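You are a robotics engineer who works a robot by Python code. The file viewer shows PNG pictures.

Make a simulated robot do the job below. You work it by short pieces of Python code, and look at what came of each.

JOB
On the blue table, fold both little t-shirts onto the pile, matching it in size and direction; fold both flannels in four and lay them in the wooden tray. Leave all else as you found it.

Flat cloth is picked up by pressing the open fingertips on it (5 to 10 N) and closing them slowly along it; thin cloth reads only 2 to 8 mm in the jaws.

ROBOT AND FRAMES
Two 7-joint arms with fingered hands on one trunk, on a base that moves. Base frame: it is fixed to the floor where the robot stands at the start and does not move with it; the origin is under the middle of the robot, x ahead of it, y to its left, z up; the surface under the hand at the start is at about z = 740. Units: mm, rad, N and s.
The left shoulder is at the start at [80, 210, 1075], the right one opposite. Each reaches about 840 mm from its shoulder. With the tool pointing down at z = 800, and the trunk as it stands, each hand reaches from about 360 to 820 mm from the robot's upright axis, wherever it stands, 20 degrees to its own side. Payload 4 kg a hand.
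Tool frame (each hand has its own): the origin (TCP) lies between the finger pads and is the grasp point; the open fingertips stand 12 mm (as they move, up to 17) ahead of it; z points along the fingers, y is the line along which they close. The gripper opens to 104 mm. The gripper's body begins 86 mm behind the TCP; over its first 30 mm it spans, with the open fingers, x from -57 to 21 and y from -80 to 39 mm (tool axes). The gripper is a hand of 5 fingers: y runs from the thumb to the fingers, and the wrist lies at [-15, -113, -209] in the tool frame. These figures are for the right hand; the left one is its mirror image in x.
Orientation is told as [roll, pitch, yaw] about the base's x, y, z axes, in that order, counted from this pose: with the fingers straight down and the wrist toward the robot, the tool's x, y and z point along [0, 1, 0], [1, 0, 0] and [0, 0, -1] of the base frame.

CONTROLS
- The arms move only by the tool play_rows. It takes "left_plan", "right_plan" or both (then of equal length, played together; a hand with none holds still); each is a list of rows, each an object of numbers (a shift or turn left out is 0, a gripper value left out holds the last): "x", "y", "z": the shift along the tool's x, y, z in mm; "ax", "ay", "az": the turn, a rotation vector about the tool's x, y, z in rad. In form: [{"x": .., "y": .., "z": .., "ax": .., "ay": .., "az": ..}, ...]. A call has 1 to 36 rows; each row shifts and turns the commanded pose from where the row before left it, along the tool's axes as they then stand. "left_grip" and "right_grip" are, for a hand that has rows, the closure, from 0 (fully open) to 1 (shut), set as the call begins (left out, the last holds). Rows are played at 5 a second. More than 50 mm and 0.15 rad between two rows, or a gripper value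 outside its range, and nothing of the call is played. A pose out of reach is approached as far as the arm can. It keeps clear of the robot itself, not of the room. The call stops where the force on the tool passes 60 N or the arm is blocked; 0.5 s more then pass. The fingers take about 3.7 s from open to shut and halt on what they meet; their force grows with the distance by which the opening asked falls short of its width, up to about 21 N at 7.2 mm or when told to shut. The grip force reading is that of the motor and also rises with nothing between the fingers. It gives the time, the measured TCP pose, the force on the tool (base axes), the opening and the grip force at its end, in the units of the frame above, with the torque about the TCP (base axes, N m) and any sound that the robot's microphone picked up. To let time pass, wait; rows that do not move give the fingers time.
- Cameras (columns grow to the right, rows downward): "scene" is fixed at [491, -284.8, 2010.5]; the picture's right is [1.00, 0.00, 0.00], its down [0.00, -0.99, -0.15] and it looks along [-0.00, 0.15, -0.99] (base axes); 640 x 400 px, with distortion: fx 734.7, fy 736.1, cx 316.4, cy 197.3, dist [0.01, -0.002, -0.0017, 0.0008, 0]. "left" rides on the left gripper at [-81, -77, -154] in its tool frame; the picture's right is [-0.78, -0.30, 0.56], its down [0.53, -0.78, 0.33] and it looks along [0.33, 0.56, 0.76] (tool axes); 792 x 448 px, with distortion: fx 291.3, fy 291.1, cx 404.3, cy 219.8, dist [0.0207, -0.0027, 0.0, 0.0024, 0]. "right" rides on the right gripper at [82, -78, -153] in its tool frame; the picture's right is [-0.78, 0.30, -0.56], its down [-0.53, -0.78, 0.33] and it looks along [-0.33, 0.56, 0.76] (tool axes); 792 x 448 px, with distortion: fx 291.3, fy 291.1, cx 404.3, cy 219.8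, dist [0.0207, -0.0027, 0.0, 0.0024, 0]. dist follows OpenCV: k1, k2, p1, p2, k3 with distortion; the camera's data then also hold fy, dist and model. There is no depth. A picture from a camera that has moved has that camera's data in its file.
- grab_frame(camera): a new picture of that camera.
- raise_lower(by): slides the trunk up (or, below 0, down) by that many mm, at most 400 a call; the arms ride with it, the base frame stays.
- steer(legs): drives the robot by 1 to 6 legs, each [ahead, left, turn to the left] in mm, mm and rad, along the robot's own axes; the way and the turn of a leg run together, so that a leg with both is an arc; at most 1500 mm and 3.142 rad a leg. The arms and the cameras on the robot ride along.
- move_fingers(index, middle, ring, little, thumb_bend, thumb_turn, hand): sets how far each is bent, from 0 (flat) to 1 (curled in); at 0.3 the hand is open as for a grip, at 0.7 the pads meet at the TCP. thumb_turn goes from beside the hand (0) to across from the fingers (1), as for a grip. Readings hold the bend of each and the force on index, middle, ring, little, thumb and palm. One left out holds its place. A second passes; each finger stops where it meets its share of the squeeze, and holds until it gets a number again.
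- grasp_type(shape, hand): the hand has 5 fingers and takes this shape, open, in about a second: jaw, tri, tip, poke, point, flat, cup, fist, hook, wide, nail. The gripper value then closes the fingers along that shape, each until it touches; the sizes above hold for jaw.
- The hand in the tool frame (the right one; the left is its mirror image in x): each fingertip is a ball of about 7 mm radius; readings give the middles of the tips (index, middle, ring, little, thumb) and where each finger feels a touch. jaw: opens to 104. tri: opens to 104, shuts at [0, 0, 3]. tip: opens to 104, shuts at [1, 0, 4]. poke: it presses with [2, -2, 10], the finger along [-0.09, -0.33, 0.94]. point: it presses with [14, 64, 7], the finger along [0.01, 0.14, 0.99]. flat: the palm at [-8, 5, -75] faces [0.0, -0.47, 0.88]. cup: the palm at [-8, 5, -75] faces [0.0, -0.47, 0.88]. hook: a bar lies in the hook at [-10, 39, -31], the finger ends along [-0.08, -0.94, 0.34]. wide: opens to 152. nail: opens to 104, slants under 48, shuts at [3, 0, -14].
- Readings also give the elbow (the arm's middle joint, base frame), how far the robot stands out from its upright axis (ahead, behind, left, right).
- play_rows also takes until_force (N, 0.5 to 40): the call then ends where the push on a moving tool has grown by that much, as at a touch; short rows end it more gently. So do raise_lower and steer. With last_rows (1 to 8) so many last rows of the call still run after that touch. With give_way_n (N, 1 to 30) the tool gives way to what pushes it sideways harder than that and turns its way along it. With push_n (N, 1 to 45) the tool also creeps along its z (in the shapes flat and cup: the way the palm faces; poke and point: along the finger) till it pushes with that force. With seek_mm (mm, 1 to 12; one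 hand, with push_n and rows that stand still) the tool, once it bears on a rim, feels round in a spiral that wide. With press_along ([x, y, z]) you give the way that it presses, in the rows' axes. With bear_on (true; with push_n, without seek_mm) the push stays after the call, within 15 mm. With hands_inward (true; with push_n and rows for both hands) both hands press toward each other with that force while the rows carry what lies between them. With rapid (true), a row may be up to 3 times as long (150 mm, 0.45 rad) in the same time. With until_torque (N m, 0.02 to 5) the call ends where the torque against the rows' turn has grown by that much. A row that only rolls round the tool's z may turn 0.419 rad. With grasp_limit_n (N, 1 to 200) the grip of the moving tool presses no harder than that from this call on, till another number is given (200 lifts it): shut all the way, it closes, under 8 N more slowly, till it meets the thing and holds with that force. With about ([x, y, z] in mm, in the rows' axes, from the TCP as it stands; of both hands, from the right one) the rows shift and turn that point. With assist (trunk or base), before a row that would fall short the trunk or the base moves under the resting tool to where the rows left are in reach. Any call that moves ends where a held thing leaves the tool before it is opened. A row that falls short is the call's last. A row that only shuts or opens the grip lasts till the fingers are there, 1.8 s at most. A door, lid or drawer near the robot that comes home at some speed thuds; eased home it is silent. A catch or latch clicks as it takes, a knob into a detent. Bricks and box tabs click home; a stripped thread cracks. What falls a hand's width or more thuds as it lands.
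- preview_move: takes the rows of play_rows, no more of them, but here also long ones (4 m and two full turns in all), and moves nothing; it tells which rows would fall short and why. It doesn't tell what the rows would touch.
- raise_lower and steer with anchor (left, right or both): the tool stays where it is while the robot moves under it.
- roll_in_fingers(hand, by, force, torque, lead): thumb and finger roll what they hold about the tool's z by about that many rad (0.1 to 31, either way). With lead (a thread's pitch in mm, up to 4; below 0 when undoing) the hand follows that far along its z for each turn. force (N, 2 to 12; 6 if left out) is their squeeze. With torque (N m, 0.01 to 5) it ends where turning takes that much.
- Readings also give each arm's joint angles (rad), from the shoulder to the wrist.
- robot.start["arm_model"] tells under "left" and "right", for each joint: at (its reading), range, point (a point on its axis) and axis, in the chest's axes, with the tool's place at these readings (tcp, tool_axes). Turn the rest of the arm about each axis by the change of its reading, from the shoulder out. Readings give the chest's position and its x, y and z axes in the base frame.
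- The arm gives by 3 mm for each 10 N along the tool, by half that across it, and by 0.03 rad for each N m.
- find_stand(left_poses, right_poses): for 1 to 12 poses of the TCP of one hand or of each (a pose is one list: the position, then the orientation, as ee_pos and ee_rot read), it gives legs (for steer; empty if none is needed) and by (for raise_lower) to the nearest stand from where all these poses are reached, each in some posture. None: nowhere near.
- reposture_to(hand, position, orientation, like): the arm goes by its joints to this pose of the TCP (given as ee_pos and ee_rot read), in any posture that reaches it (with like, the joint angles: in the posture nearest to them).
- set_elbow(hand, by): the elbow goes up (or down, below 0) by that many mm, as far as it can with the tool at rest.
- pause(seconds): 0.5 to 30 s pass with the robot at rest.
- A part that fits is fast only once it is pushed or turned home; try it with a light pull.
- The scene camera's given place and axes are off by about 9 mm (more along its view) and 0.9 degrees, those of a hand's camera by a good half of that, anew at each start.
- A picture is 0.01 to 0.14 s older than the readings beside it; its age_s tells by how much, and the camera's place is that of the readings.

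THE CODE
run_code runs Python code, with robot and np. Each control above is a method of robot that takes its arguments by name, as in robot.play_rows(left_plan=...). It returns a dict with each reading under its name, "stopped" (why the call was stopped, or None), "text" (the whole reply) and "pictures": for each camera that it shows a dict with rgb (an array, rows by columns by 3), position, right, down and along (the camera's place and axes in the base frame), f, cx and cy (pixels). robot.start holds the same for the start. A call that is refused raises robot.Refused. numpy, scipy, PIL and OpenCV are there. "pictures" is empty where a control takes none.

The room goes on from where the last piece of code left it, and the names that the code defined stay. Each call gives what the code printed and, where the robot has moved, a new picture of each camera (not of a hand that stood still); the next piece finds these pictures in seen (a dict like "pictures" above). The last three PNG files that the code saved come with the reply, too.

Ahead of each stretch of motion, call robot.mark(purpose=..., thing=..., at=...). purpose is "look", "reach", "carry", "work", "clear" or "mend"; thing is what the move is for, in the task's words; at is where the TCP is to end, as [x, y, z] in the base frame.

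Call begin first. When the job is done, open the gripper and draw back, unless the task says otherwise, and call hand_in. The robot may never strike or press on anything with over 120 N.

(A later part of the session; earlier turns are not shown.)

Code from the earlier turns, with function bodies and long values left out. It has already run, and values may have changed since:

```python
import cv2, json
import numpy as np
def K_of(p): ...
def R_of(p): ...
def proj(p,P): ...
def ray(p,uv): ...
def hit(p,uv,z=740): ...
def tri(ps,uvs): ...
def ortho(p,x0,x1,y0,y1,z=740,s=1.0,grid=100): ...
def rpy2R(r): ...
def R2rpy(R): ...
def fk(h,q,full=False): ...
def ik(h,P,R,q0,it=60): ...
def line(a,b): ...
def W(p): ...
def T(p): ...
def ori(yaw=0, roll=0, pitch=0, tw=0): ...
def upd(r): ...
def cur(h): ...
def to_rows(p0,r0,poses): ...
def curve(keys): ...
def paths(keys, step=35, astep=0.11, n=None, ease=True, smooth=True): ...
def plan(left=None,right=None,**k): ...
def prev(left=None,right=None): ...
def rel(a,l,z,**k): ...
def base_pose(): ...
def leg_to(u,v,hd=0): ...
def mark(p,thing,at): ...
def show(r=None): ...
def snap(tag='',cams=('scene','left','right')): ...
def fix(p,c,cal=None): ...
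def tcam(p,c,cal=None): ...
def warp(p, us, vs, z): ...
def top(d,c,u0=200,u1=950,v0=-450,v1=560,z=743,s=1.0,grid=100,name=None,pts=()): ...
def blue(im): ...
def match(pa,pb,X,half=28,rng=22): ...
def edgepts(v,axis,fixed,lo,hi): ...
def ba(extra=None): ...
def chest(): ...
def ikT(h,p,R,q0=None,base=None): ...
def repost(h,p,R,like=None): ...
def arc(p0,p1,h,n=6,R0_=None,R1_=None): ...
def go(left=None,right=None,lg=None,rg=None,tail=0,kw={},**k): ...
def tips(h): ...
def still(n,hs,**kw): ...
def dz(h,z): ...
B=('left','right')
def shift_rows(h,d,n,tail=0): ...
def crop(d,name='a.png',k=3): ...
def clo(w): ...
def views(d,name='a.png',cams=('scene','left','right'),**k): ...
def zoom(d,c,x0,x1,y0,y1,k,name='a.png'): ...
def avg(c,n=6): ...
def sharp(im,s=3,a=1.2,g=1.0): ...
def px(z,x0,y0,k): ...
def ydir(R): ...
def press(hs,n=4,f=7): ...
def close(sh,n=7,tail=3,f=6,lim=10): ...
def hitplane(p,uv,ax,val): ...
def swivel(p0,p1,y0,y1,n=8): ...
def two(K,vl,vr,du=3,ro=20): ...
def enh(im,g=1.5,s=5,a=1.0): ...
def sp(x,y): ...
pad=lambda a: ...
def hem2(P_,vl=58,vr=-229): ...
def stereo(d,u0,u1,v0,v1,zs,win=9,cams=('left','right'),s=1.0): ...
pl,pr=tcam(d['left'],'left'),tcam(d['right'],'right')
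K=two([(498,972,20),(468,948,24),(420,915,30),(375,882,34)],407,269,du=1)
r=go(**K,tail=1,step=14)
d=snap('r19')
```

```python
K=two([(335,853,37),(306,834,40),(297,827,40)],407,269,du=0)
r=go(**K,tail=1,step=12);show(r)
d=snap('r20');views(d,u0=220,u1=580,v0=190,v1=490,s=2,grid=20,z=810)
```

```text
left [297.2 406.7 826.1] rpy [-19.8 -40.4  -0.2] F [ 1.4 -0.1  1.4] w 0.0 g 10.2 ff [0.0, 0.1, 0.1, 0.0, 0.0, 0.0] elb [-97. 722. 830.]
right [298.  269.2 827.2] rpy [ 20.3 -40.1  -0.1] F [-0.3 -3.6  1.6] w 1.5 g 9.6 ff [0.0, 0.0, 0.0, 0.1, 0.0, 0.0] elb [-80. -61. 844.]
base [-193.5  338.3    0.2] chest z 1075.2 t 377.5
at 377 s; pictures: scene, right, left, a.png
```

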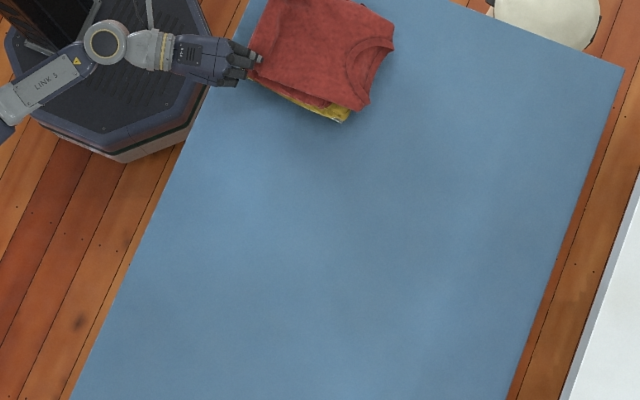

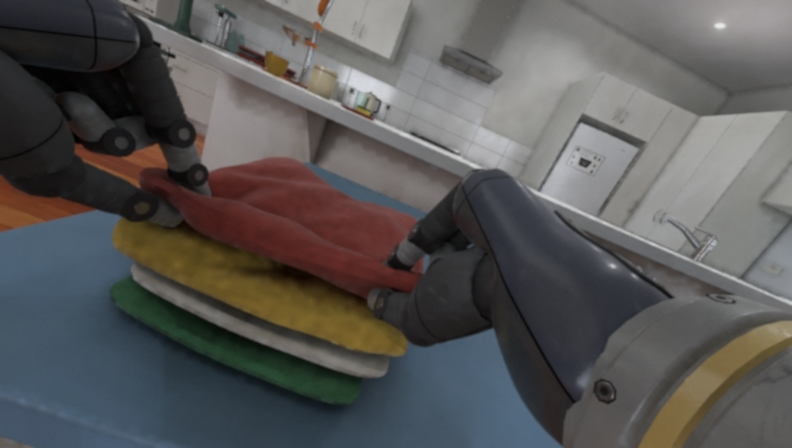

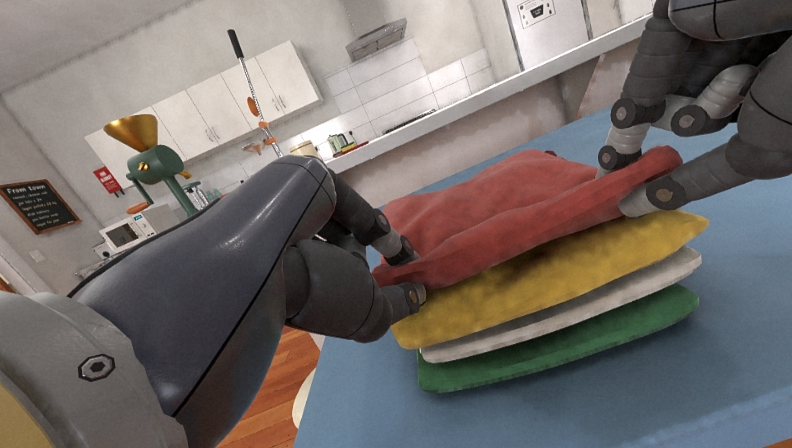

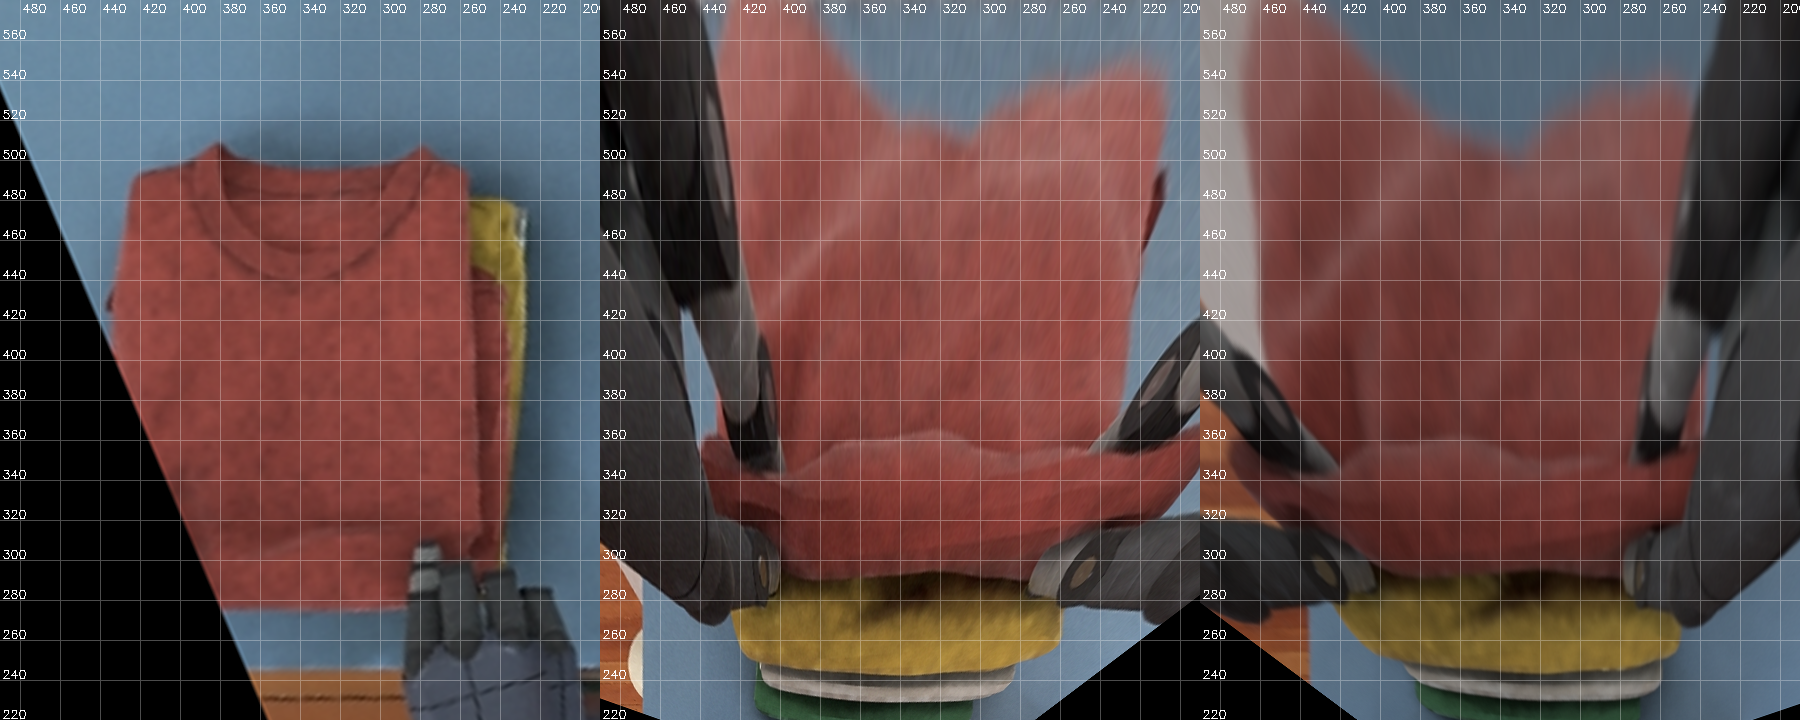

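```python
K=two([(295,819,40)],407,269,du=0)
r=go(**K,tail=0,step=12);show(r)
mark('clear','red t-shirt',[255,410,850])
r=upd(robot.play_rows(left_plan=[dict(y=2.5)]*4+[{}]*2,right_plan=[dict(y=2.5)]*4+[{}]*2,left_grip=clo(25),right_grip=clo(25)));print(r['stopped'])
if r['stopped']: r=still(3,B,left_grip=clo(25),right_grip=clo(25))
show(r)
r=go(left=[([275,409,830],ori(0,-20,40)),([258,412,850],ori(0,-20,38))],right=[([275,267,830],ori(0,20,40)),([258,264,850],ori(0,20,38))],tail=1,step=15)
show(r)
d=snap('r21');views(d,u0=220,u1=580,v0=190,v1=490,s=2,grid=20,z=815)
```

```text
left [295.2 407.3 819.5] rpy [-20.  -39.9  -0.1] F [ 0.6 -0.9  0.5] w 0.0 g 9.9 ff [0.0, 0.1, 0.0, 0.0, 0.0, 0.0] elb [-100.  722.  830.]
right [294.9 268.7 818.4] rpy [ 20.2 -40.1  -0.1] F [-1.  -2.8  3.2] w 1.5 g 10.8 ff [0.1, 0.1, 0.1, 0.0, 0.0, 0.1] elb [-88. -60. 842.]
base [-193.5  338.3    0.2] chest z 1075.2 t 378.9
None
left [302.4 407.2 825.7] rpy [-20.  -39.8  -0.1] F [-0.   0.3 -0.1] w 27.4 g 0.1 ff [0.0, 0.0, 0.1, 0.0, 0.0, 0.1] elb [-91. 722. 830.]
right [302.5 268.5 824.4] rpy [ 20.2 -40.1  -0. ] F [-0.4 -4.3  1.2] w 27.4 g 0.1 ff [0.0, 0.1, 0.1, 0.1, 0.0, 0.0] elb [-80. -59. 843.]
base [-193.6  338.2    0.2] chest z 1075.2 t 380.5
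left [258.  412.4 850.1] rpy [-19.9 -38.   -0. ] F [-0.4 -0.5  1.3] w 27.0 g 0.2 ff [0.1, 0.1, 0.0, 0.0, 0.0, 0.0] elb [-105.  740.  843.]
right [257.4 264.3 850. ] rpy [ 19.6 -37.8   0.2] F [ 1.5 -2.7  2.7] w 27.0 g 0.1 ff [0.0, 0.1, 0.0, 0.0, 0.0, 0.0] elb [-90. -75. 856.]
base [-193.5  338.3    0.2] chest z 1075.2 t 382.4
at 382 s; pictures: scene, right, left, a.png
```

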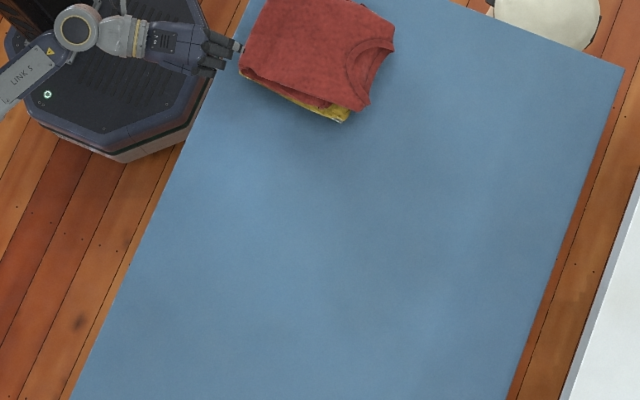

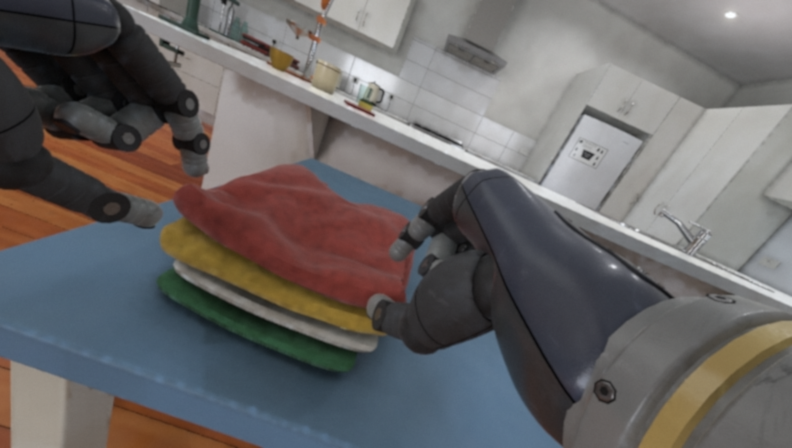

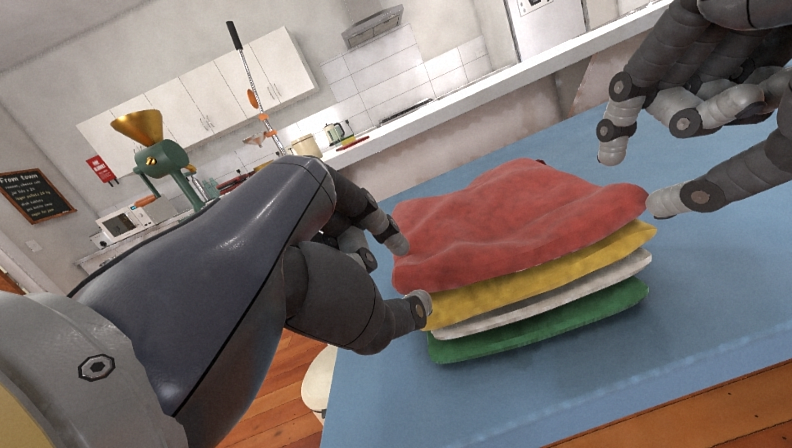

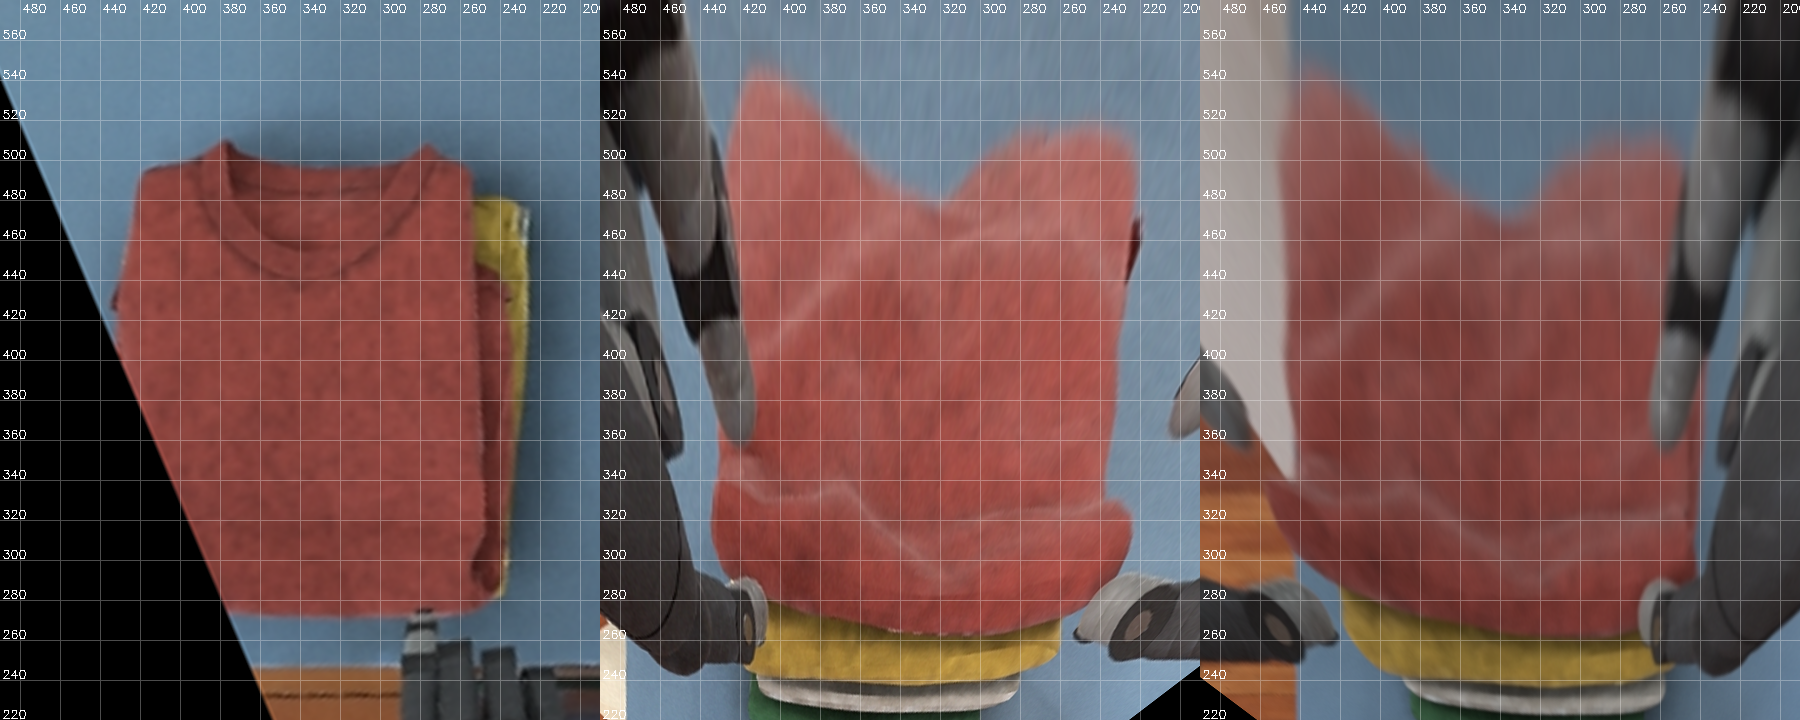

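```python
mark('reach','flannels',[360,-480,960])
K=two([(262,900,25),(285,960,4)],412,264,du=0)
print(prev(**K)[:200])
r=go(**K,lg=clo(52),rg=clo(52),tail=0)
r=upd(robot.steer(legs=[leg_to(-120,-560)]));show(r)
d=snap('f0');views(d,cams=('left','right'),u0=200,u1=920,v0=-1100,v1=-350,s=1.2,grid=50,z=742)
```

```text
every row is in reach
left fingertips at the last pose, as now bent (base frame): [[438.0, 265.0, 957.0], [422.0, 299.0, 1002.0], [426.0, 318.0, 1002.0], [430.0, 331.0, 1004.0], [400.0, 281.0, 955.0]]
left [ 355.2 -487.7  960. ] rpy [-20.3  -4.1  -0.7] F [-0.4  1.1  0.2] w 51.8 g 0.1 ff [0.0, 0.1, 0.1, 0.0, 0.0, 0.0] elb [ 174. -182.  943.]
right [ 353.5 -636.   960.5] rpy [20.2 -4.1 -0.9] F [ 1.5 -1.1  1.8] w 51.8 g 0.1 ff [0.1, 0.0, 0.0, 0.1, 0.0, 0.1] elb [ 164. -951.  960.]
base [-118.  -554.1   -0.5] chest z 1074.6 t 389.3
at 389 s; pictures: scene, right, left, a.png
```

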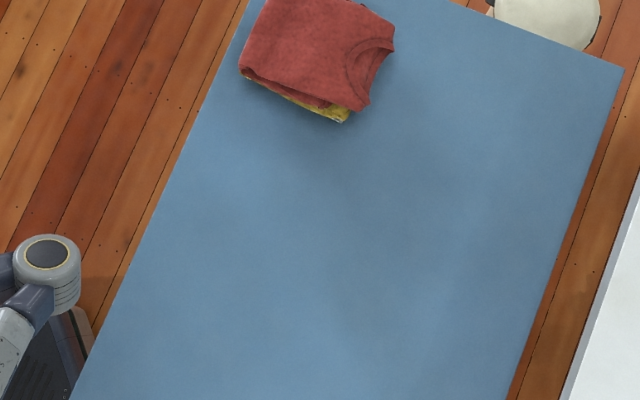

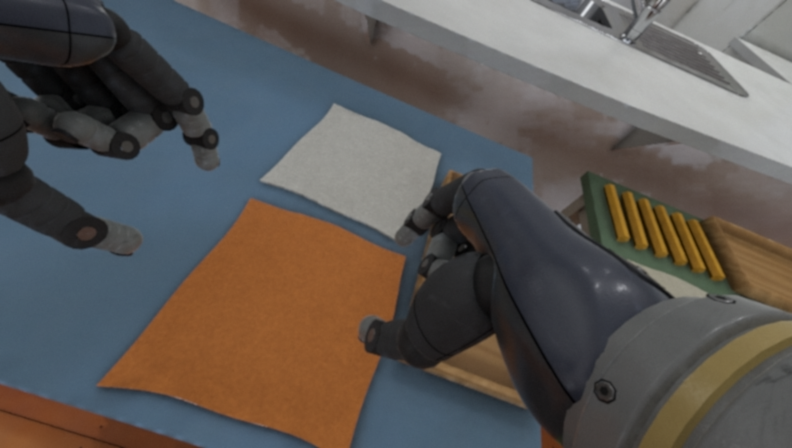

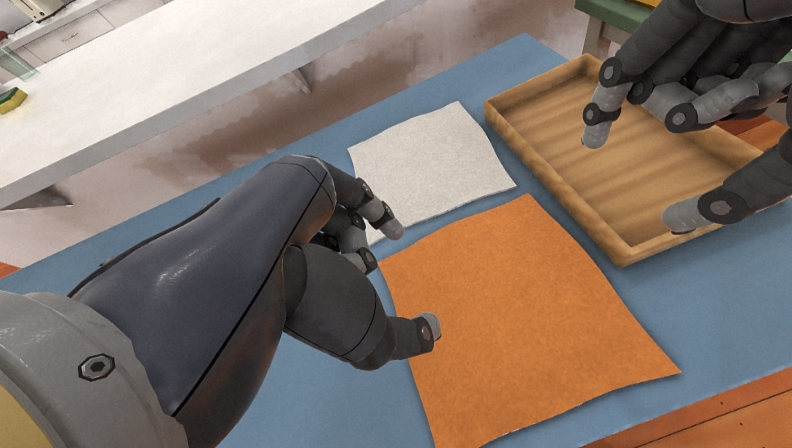

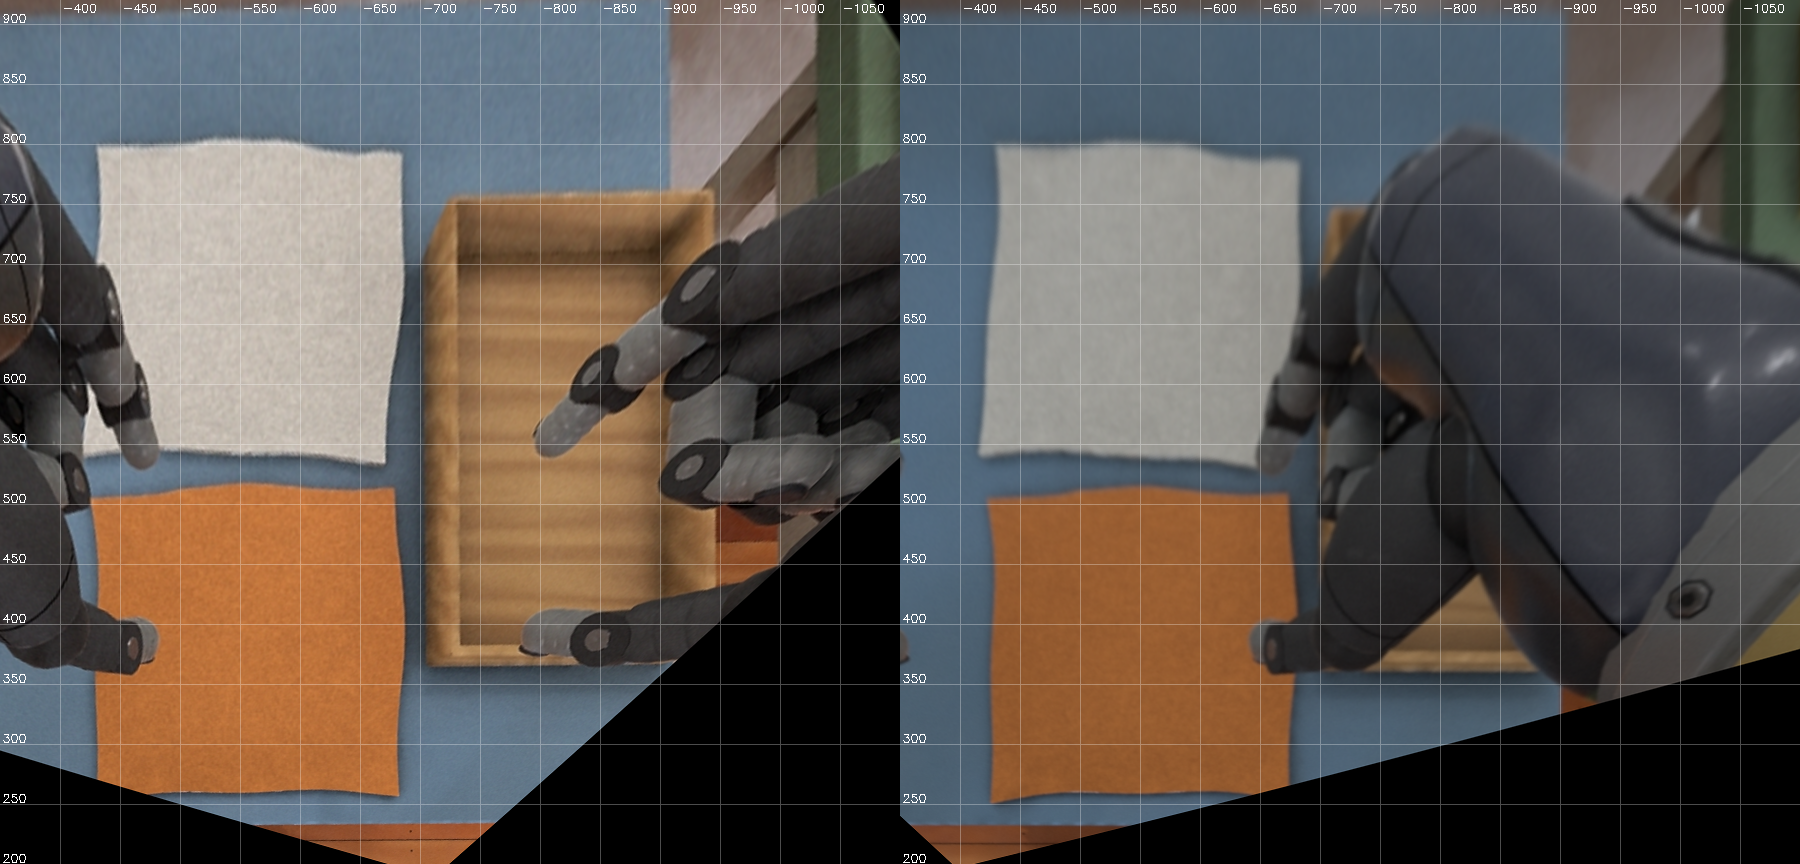

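```python
mark('reach','orange flannel',[462,-555,757])
L=[([440,-490,885],ori(-55,-6,0)),([462,-555,800],ori(-90,0,0))];Rk=[([318,-632,885],ori(55,6,0)),([308,-554,800],ori(90,0,0))]
ext_L=[([462,-555,755],ori(-90,0,0)),([462,-600,870],ori(-90,0,30)),([462,-480,765],ori(-90,0,35))]
ext_R=[([308,-554,755],ori(90,0,0)),([308,-600,870],ori(90,0,-30)),([308,-480,765],ori(90,0,-30))]
t=prev(L+ext_L,Rk+ext_R);print(t[:900])
```

```text
every row is in reach
left fingertips at the last pose, as now bent (base frame): [[236.0, -647.0, 780.0], [266.0, -594.0, 802.0], [285.0, -594.0, 806.0], [298.0, -594.0, 811.0], [258.0, -595.0, 742.0]]
right fingertips at the last pose, as now bent (base frame): [[115.0, -536.0, 745.0], [120.0, -546.0, 808.0], [135.0, -550.0, 816.0], [147.0, -552.0, 823.0], [93.0, -590.0, 780.0]]
at 389 s; pictures: scene
```

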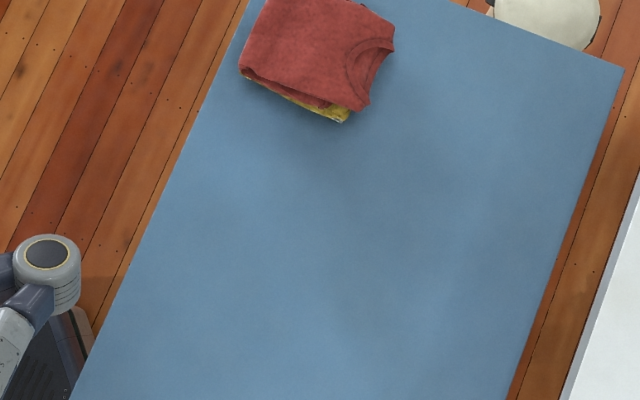

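```python
r=go(left=L,right=Rk,lg=clo(56),rg=clo(56),tail=1)
show(r);print(tips('left')[[0,4]].round(1),tips('right')[[0,4]].round(1))
d=snap('f1');views(d,cams=('left','right'),u0=220,u1=600,v0=-780,v1=-360,s=2,grid=20,z=744)
```

```text
left [ 462.  -555.3  799.1] rpy [  0.1   0.  -89.9] F [0.2 0.8 0.4] w 55.9 g 0.1 ff [0.1, 0.0, 0.0, 0.0, 0.1, 0.1] elb [ 228. -279.  954.]
right [ 308.3 -555.   799.8] rpy [ 0.   0.2 90.1] F [-0.2 -0.8 -0.2] w 55.9 g 0.1 ff [0.1, 0.0, 0.1, 0.0, 0.0, 0.1] elb [ 168. -908.  913.]
base [-118.1 -554.2   -0.5] chest z 1073.8 t 393.6
[[ 461.7 -590.1  794.7]
 [ 461.4 -519.7  795.6]] [[ 307.9 -518.9  796.2]
 [ 307.9 -590.8  797.4]]
at 394 s; pictures: scene, right, left, a.png
```

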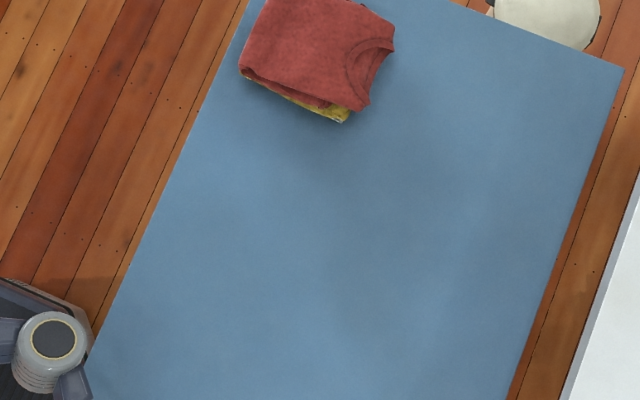

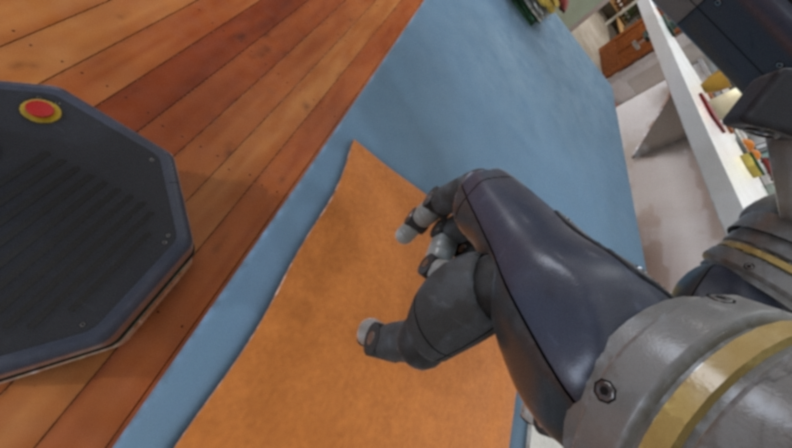

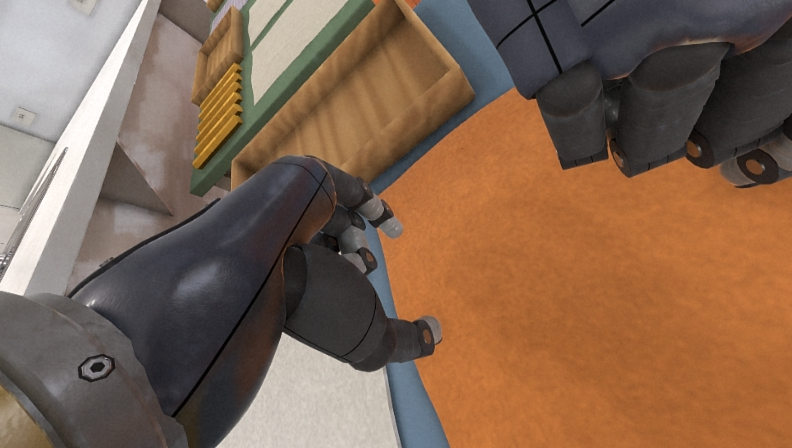

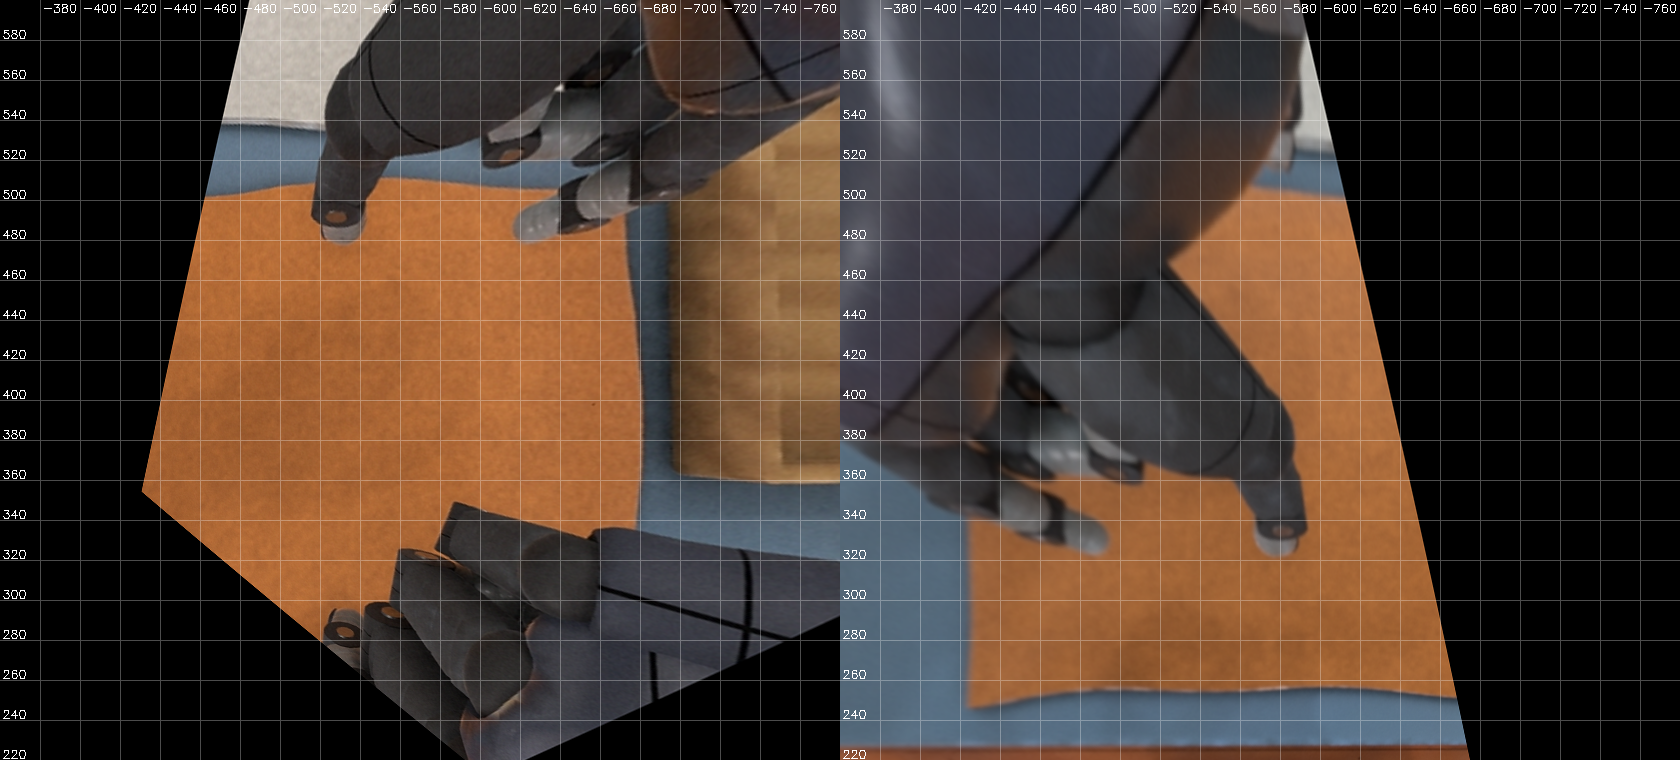

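```python
r=go(left=[([458,-551,757],ori(-90,0,0))],right=[([303,-550,757],ori(90,0,0))],tail=1)
show(r)
r=press(B,3,6);show(r);print(tips('left')[[0,4]].round(1),tips('right')[[0,4]].round(1))
mark('work','orange flannel',[458,-551,753])
r=close({'left':0,'right':0},n=8,tail=3,f=6,lim=10);show(r)
d=snap('f2');crop(d)
```

```text
left [ 458.3 -551.4  757.4] rpy [  0.    0.1 -90. ] F [-0.2  1.1  1.7] w 55.9 g 0.1 ff [0.1, 0.1, 0.0, 0.0, 0.0, 0.0] elb [ 218. -279.  935.]
right [ 302.4 -549.8  757. ] rpy [ 0.3 -0.3 90. ] F [-0.6 -0.6  1.3] w 55.9 g 0.1 ff [0.0, 0.0, 0.1, 0.0, 0.0, 0.0] elb [ 152. -906.  893.]
base [-118.1 -554.2   -0.5] chest z 1074.3 t 394.8
left [ 458.  -551.3  753.4] rpy [  0.    0.1 -89.9] F [-0.5  0.7  2.4] w 55.9 g 0.1 ff [0.0, 0.0, 0.0, 0.0, 0.0, 0.1] elb [ 217. -279.  933.]
right [ 302.6 -549.6  754.4] rpy [ 0.2 -0.3 90. ] F [-0.8 -0.5  2.3] w 55.9 g 0.1 ff [0.1, 0.0, 0.0, 0.1, 0.1, 0.1] elb [ 152. -905.  892.]
base [-118.1 -554.2   -0.5] chest z 1074.4 t 395.9
[[ 457.7 -586.1  748.9]
 [ 457.4 -515.7  750. ]] [[ 302.2 -513.5  751.1]
 [ 302.1 -585.4  751.7]]
left tips [[455.4, -555.8, 748.0], [457.7, -540.1, 750.0]] w 0.0 g 10.4
right tips [[298.9, -545.7, 750.7], [303.0, -564.9, 750.7]] w 0.0 g 10.0
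left [ 458.3 -551.9  752.7] rpy [  0.1   0.  -89.9] F [0.3 0.6 6.1] w 0.0 g 10.4 ff [0.0, 0.1, 0.0, 0.0, 0.0, 0.0] elb [ 217. -280.  932.]
right [ 303.4 -549.6  755.2] rpy [ 0.1 -0.3 89.9] F [ 0.6 -1.2  6.5] w 0.0 g 10.0 ff [0.1, 0.0, 0.1, 0.0, 0.0, 0.1] elb [ 152. -905.  892.]
base [-118.1 -554.2   -0.5] chest z 1074.4 t 400.7
at 401 s; pictures: scene, right, left, a.png
```

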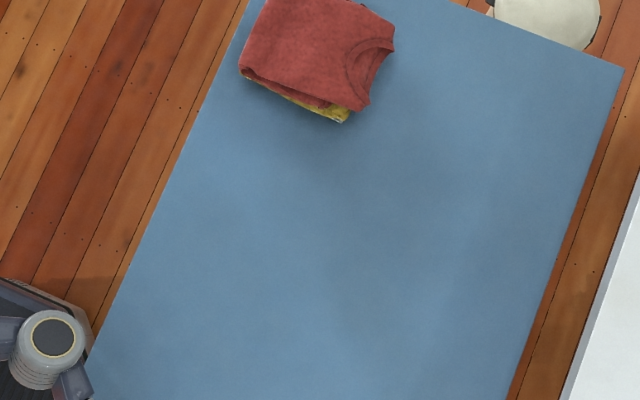

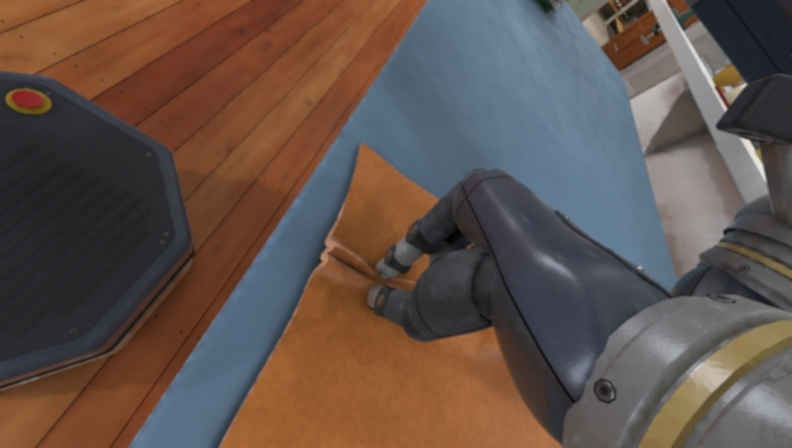

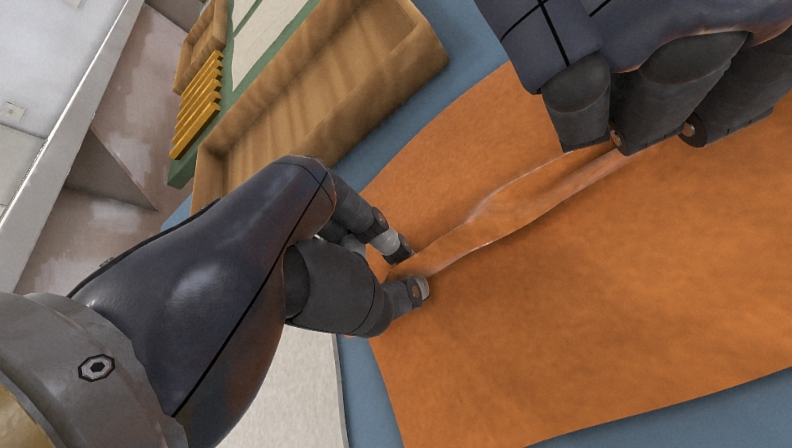

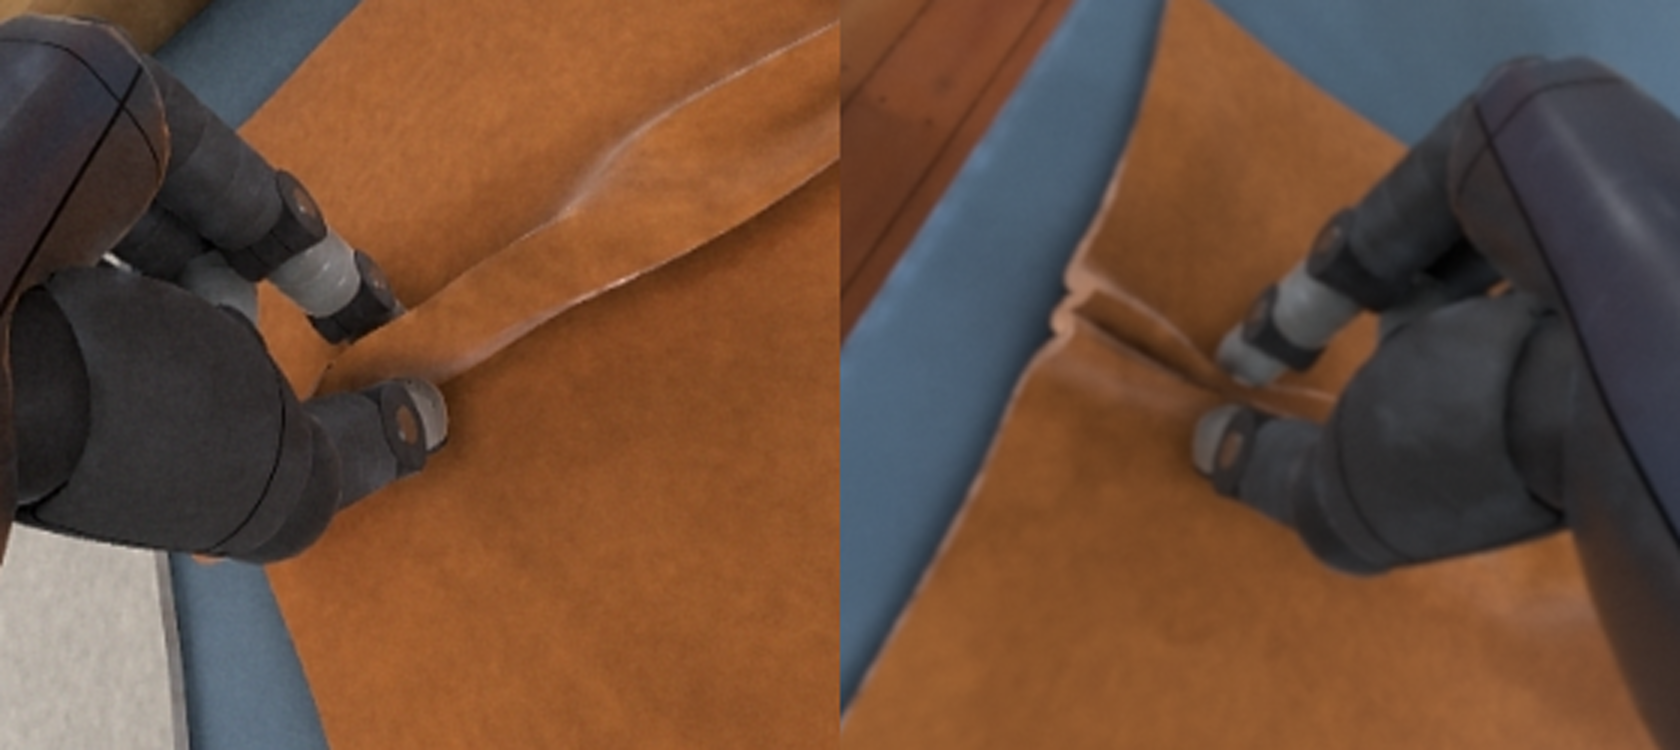

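```python
views(d,cams=('left','right'),u0=220,u1=600,v0=-740,v1=-400,s=2.4,grid=20,z=744)
```

```text
at 401 s; pictures: a.png
```

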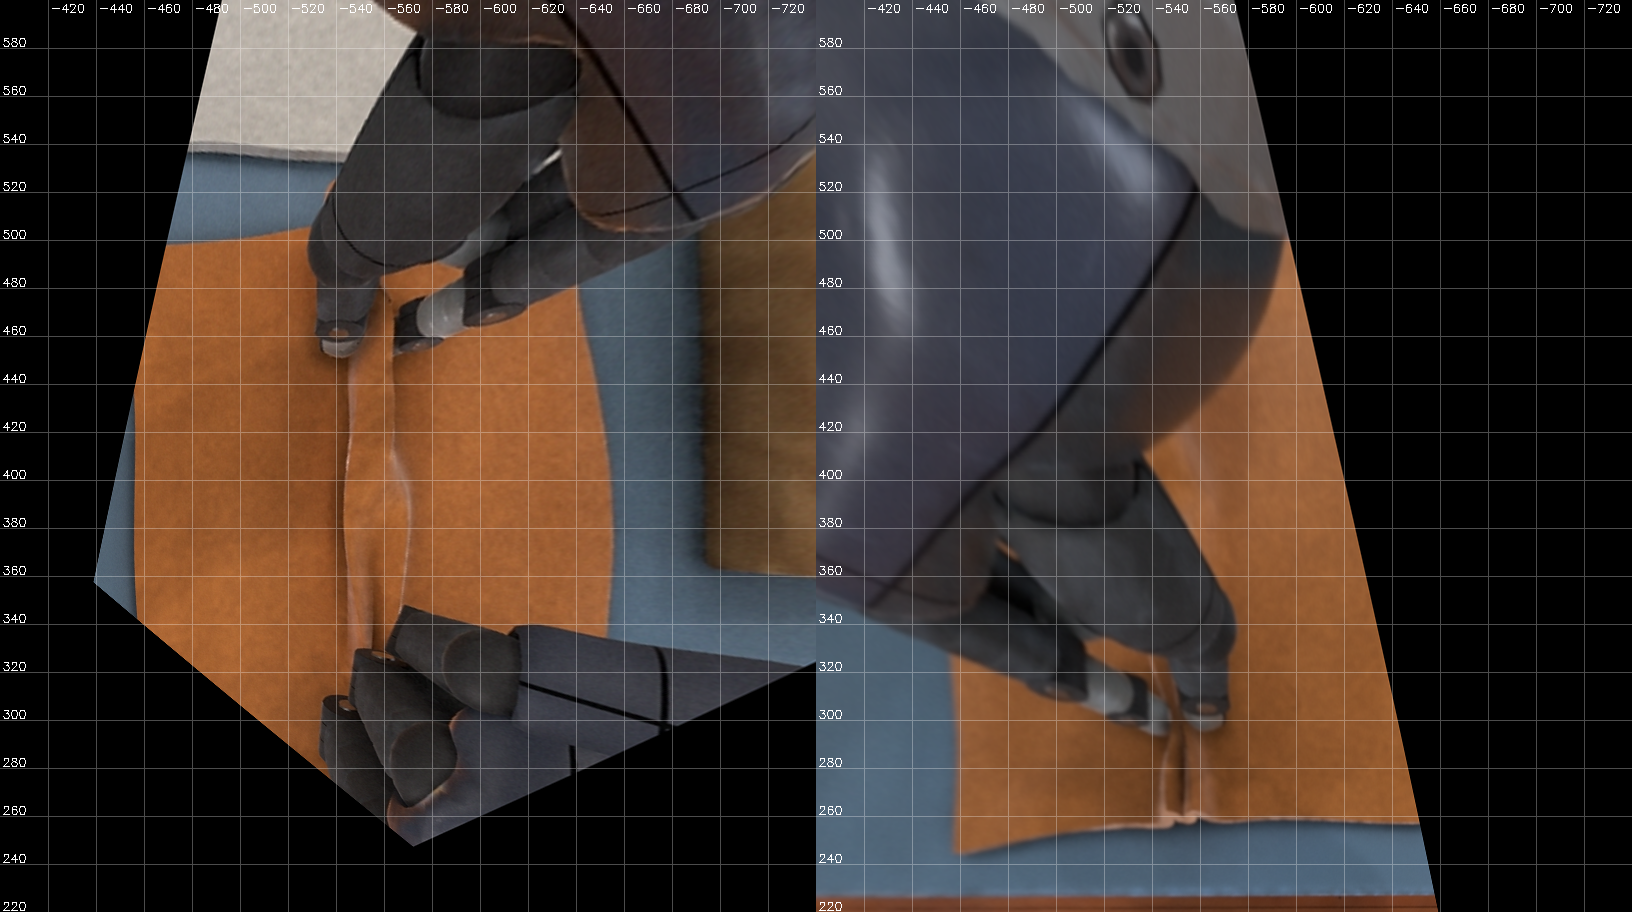

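```python
def pairU(K,ul,ur,dv=0,rl=0,rr=0): return dict(left=[([ul,v,z],ori(-90,rl,p)) for v,z,p in K],right=[([ur,v+dv,z],ori(90,rr,-p)) for v,z,p in K])
mark('work','orange flannel',[458,-600,868])
K=pairU([(-552,790,0),(-565,840,12),(-600,868,30)],458,303,dv=4)
r=go(**K,tail=2,step=20);show(r)
d=snap('f3');crop(d)
```

```text
left [ 458.1 -599.6  865.7] rpy [ -0.1 -30.1 -90.4] F [-0.9  0.5  0.5] w 0.0 g 10.2 ff [0.0, 0.1, 0.0, 0.1, 0.0, 0.0] elb [ 206. -280.  914.]
right [ 301.8 -595.7  866.2] rpy [ 0.2 30.1 89.9] F [-0.5 -1.7  0.4] w 0.0 g 9.9 ff [0.0, 0.0, 0.0, 0.1, 0.0, 0.0] elb [ 235. -865. 1016.]
base [-118.1 -554.2   -0.5] chest z 1074.8 t 403.7
at 405 s; pictures: scene, right, left, a.png
```

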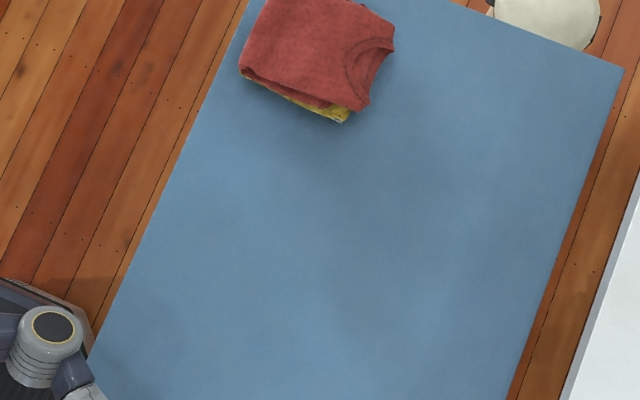

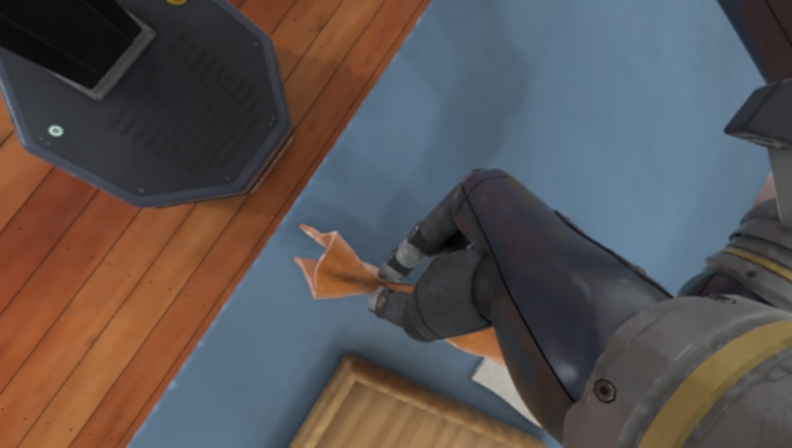

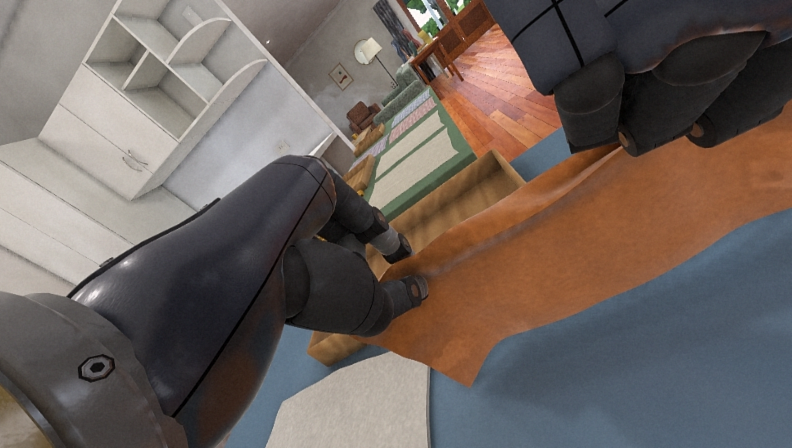

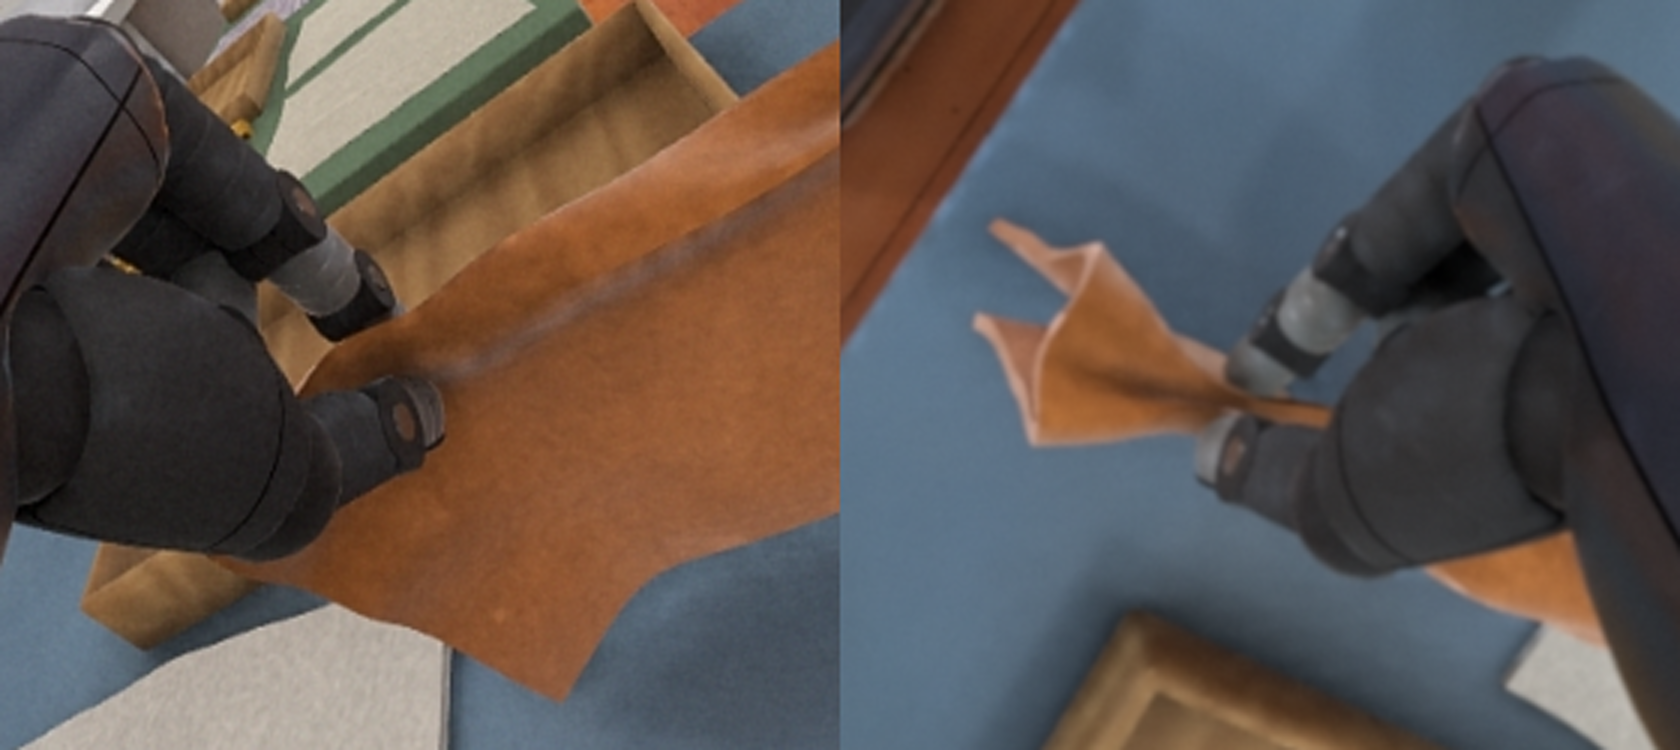

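```python
mark('work','orange flannel',[458,-465,763])
K=pairU([(-578,841,30),(-540,815,31),(-500,790,32),(-472,769,32),(-465,763,32)],458,303,dv=4)
r=go(**K,tail=1,step=14);show(r)
d=snap('f4');views(d,cams=('left','right'),u0=220,u1=560,v0=-680,v1=-380,s=2.4,grid=20,z=747)
```

```text
left [ 457.2 -465.8  763. ] rpy [ -0.3 -31.9 -89.6] F [-1.1  1.1  1. ] w 0.0 g 9.7 ff [0.1, 0.0, 0.1, 0.0, 0.0, 0.0] elb [ 170. -242.  886.]
right [ 303.2 -460.8  762.6] rpy [-0.3 31.9 90.1] F [-2.6  0.  -0.3] w 0.0 g 9.8 ff [0.1, 0.0, 0.1, 0.1, 0.0, 0.1] elb [ 243. -739.  989.]
base [-118.1 -554.2   -0.5] chest z 1074.6 t 409.5
at 409 s; pictures: scene, right, left, a.png
```

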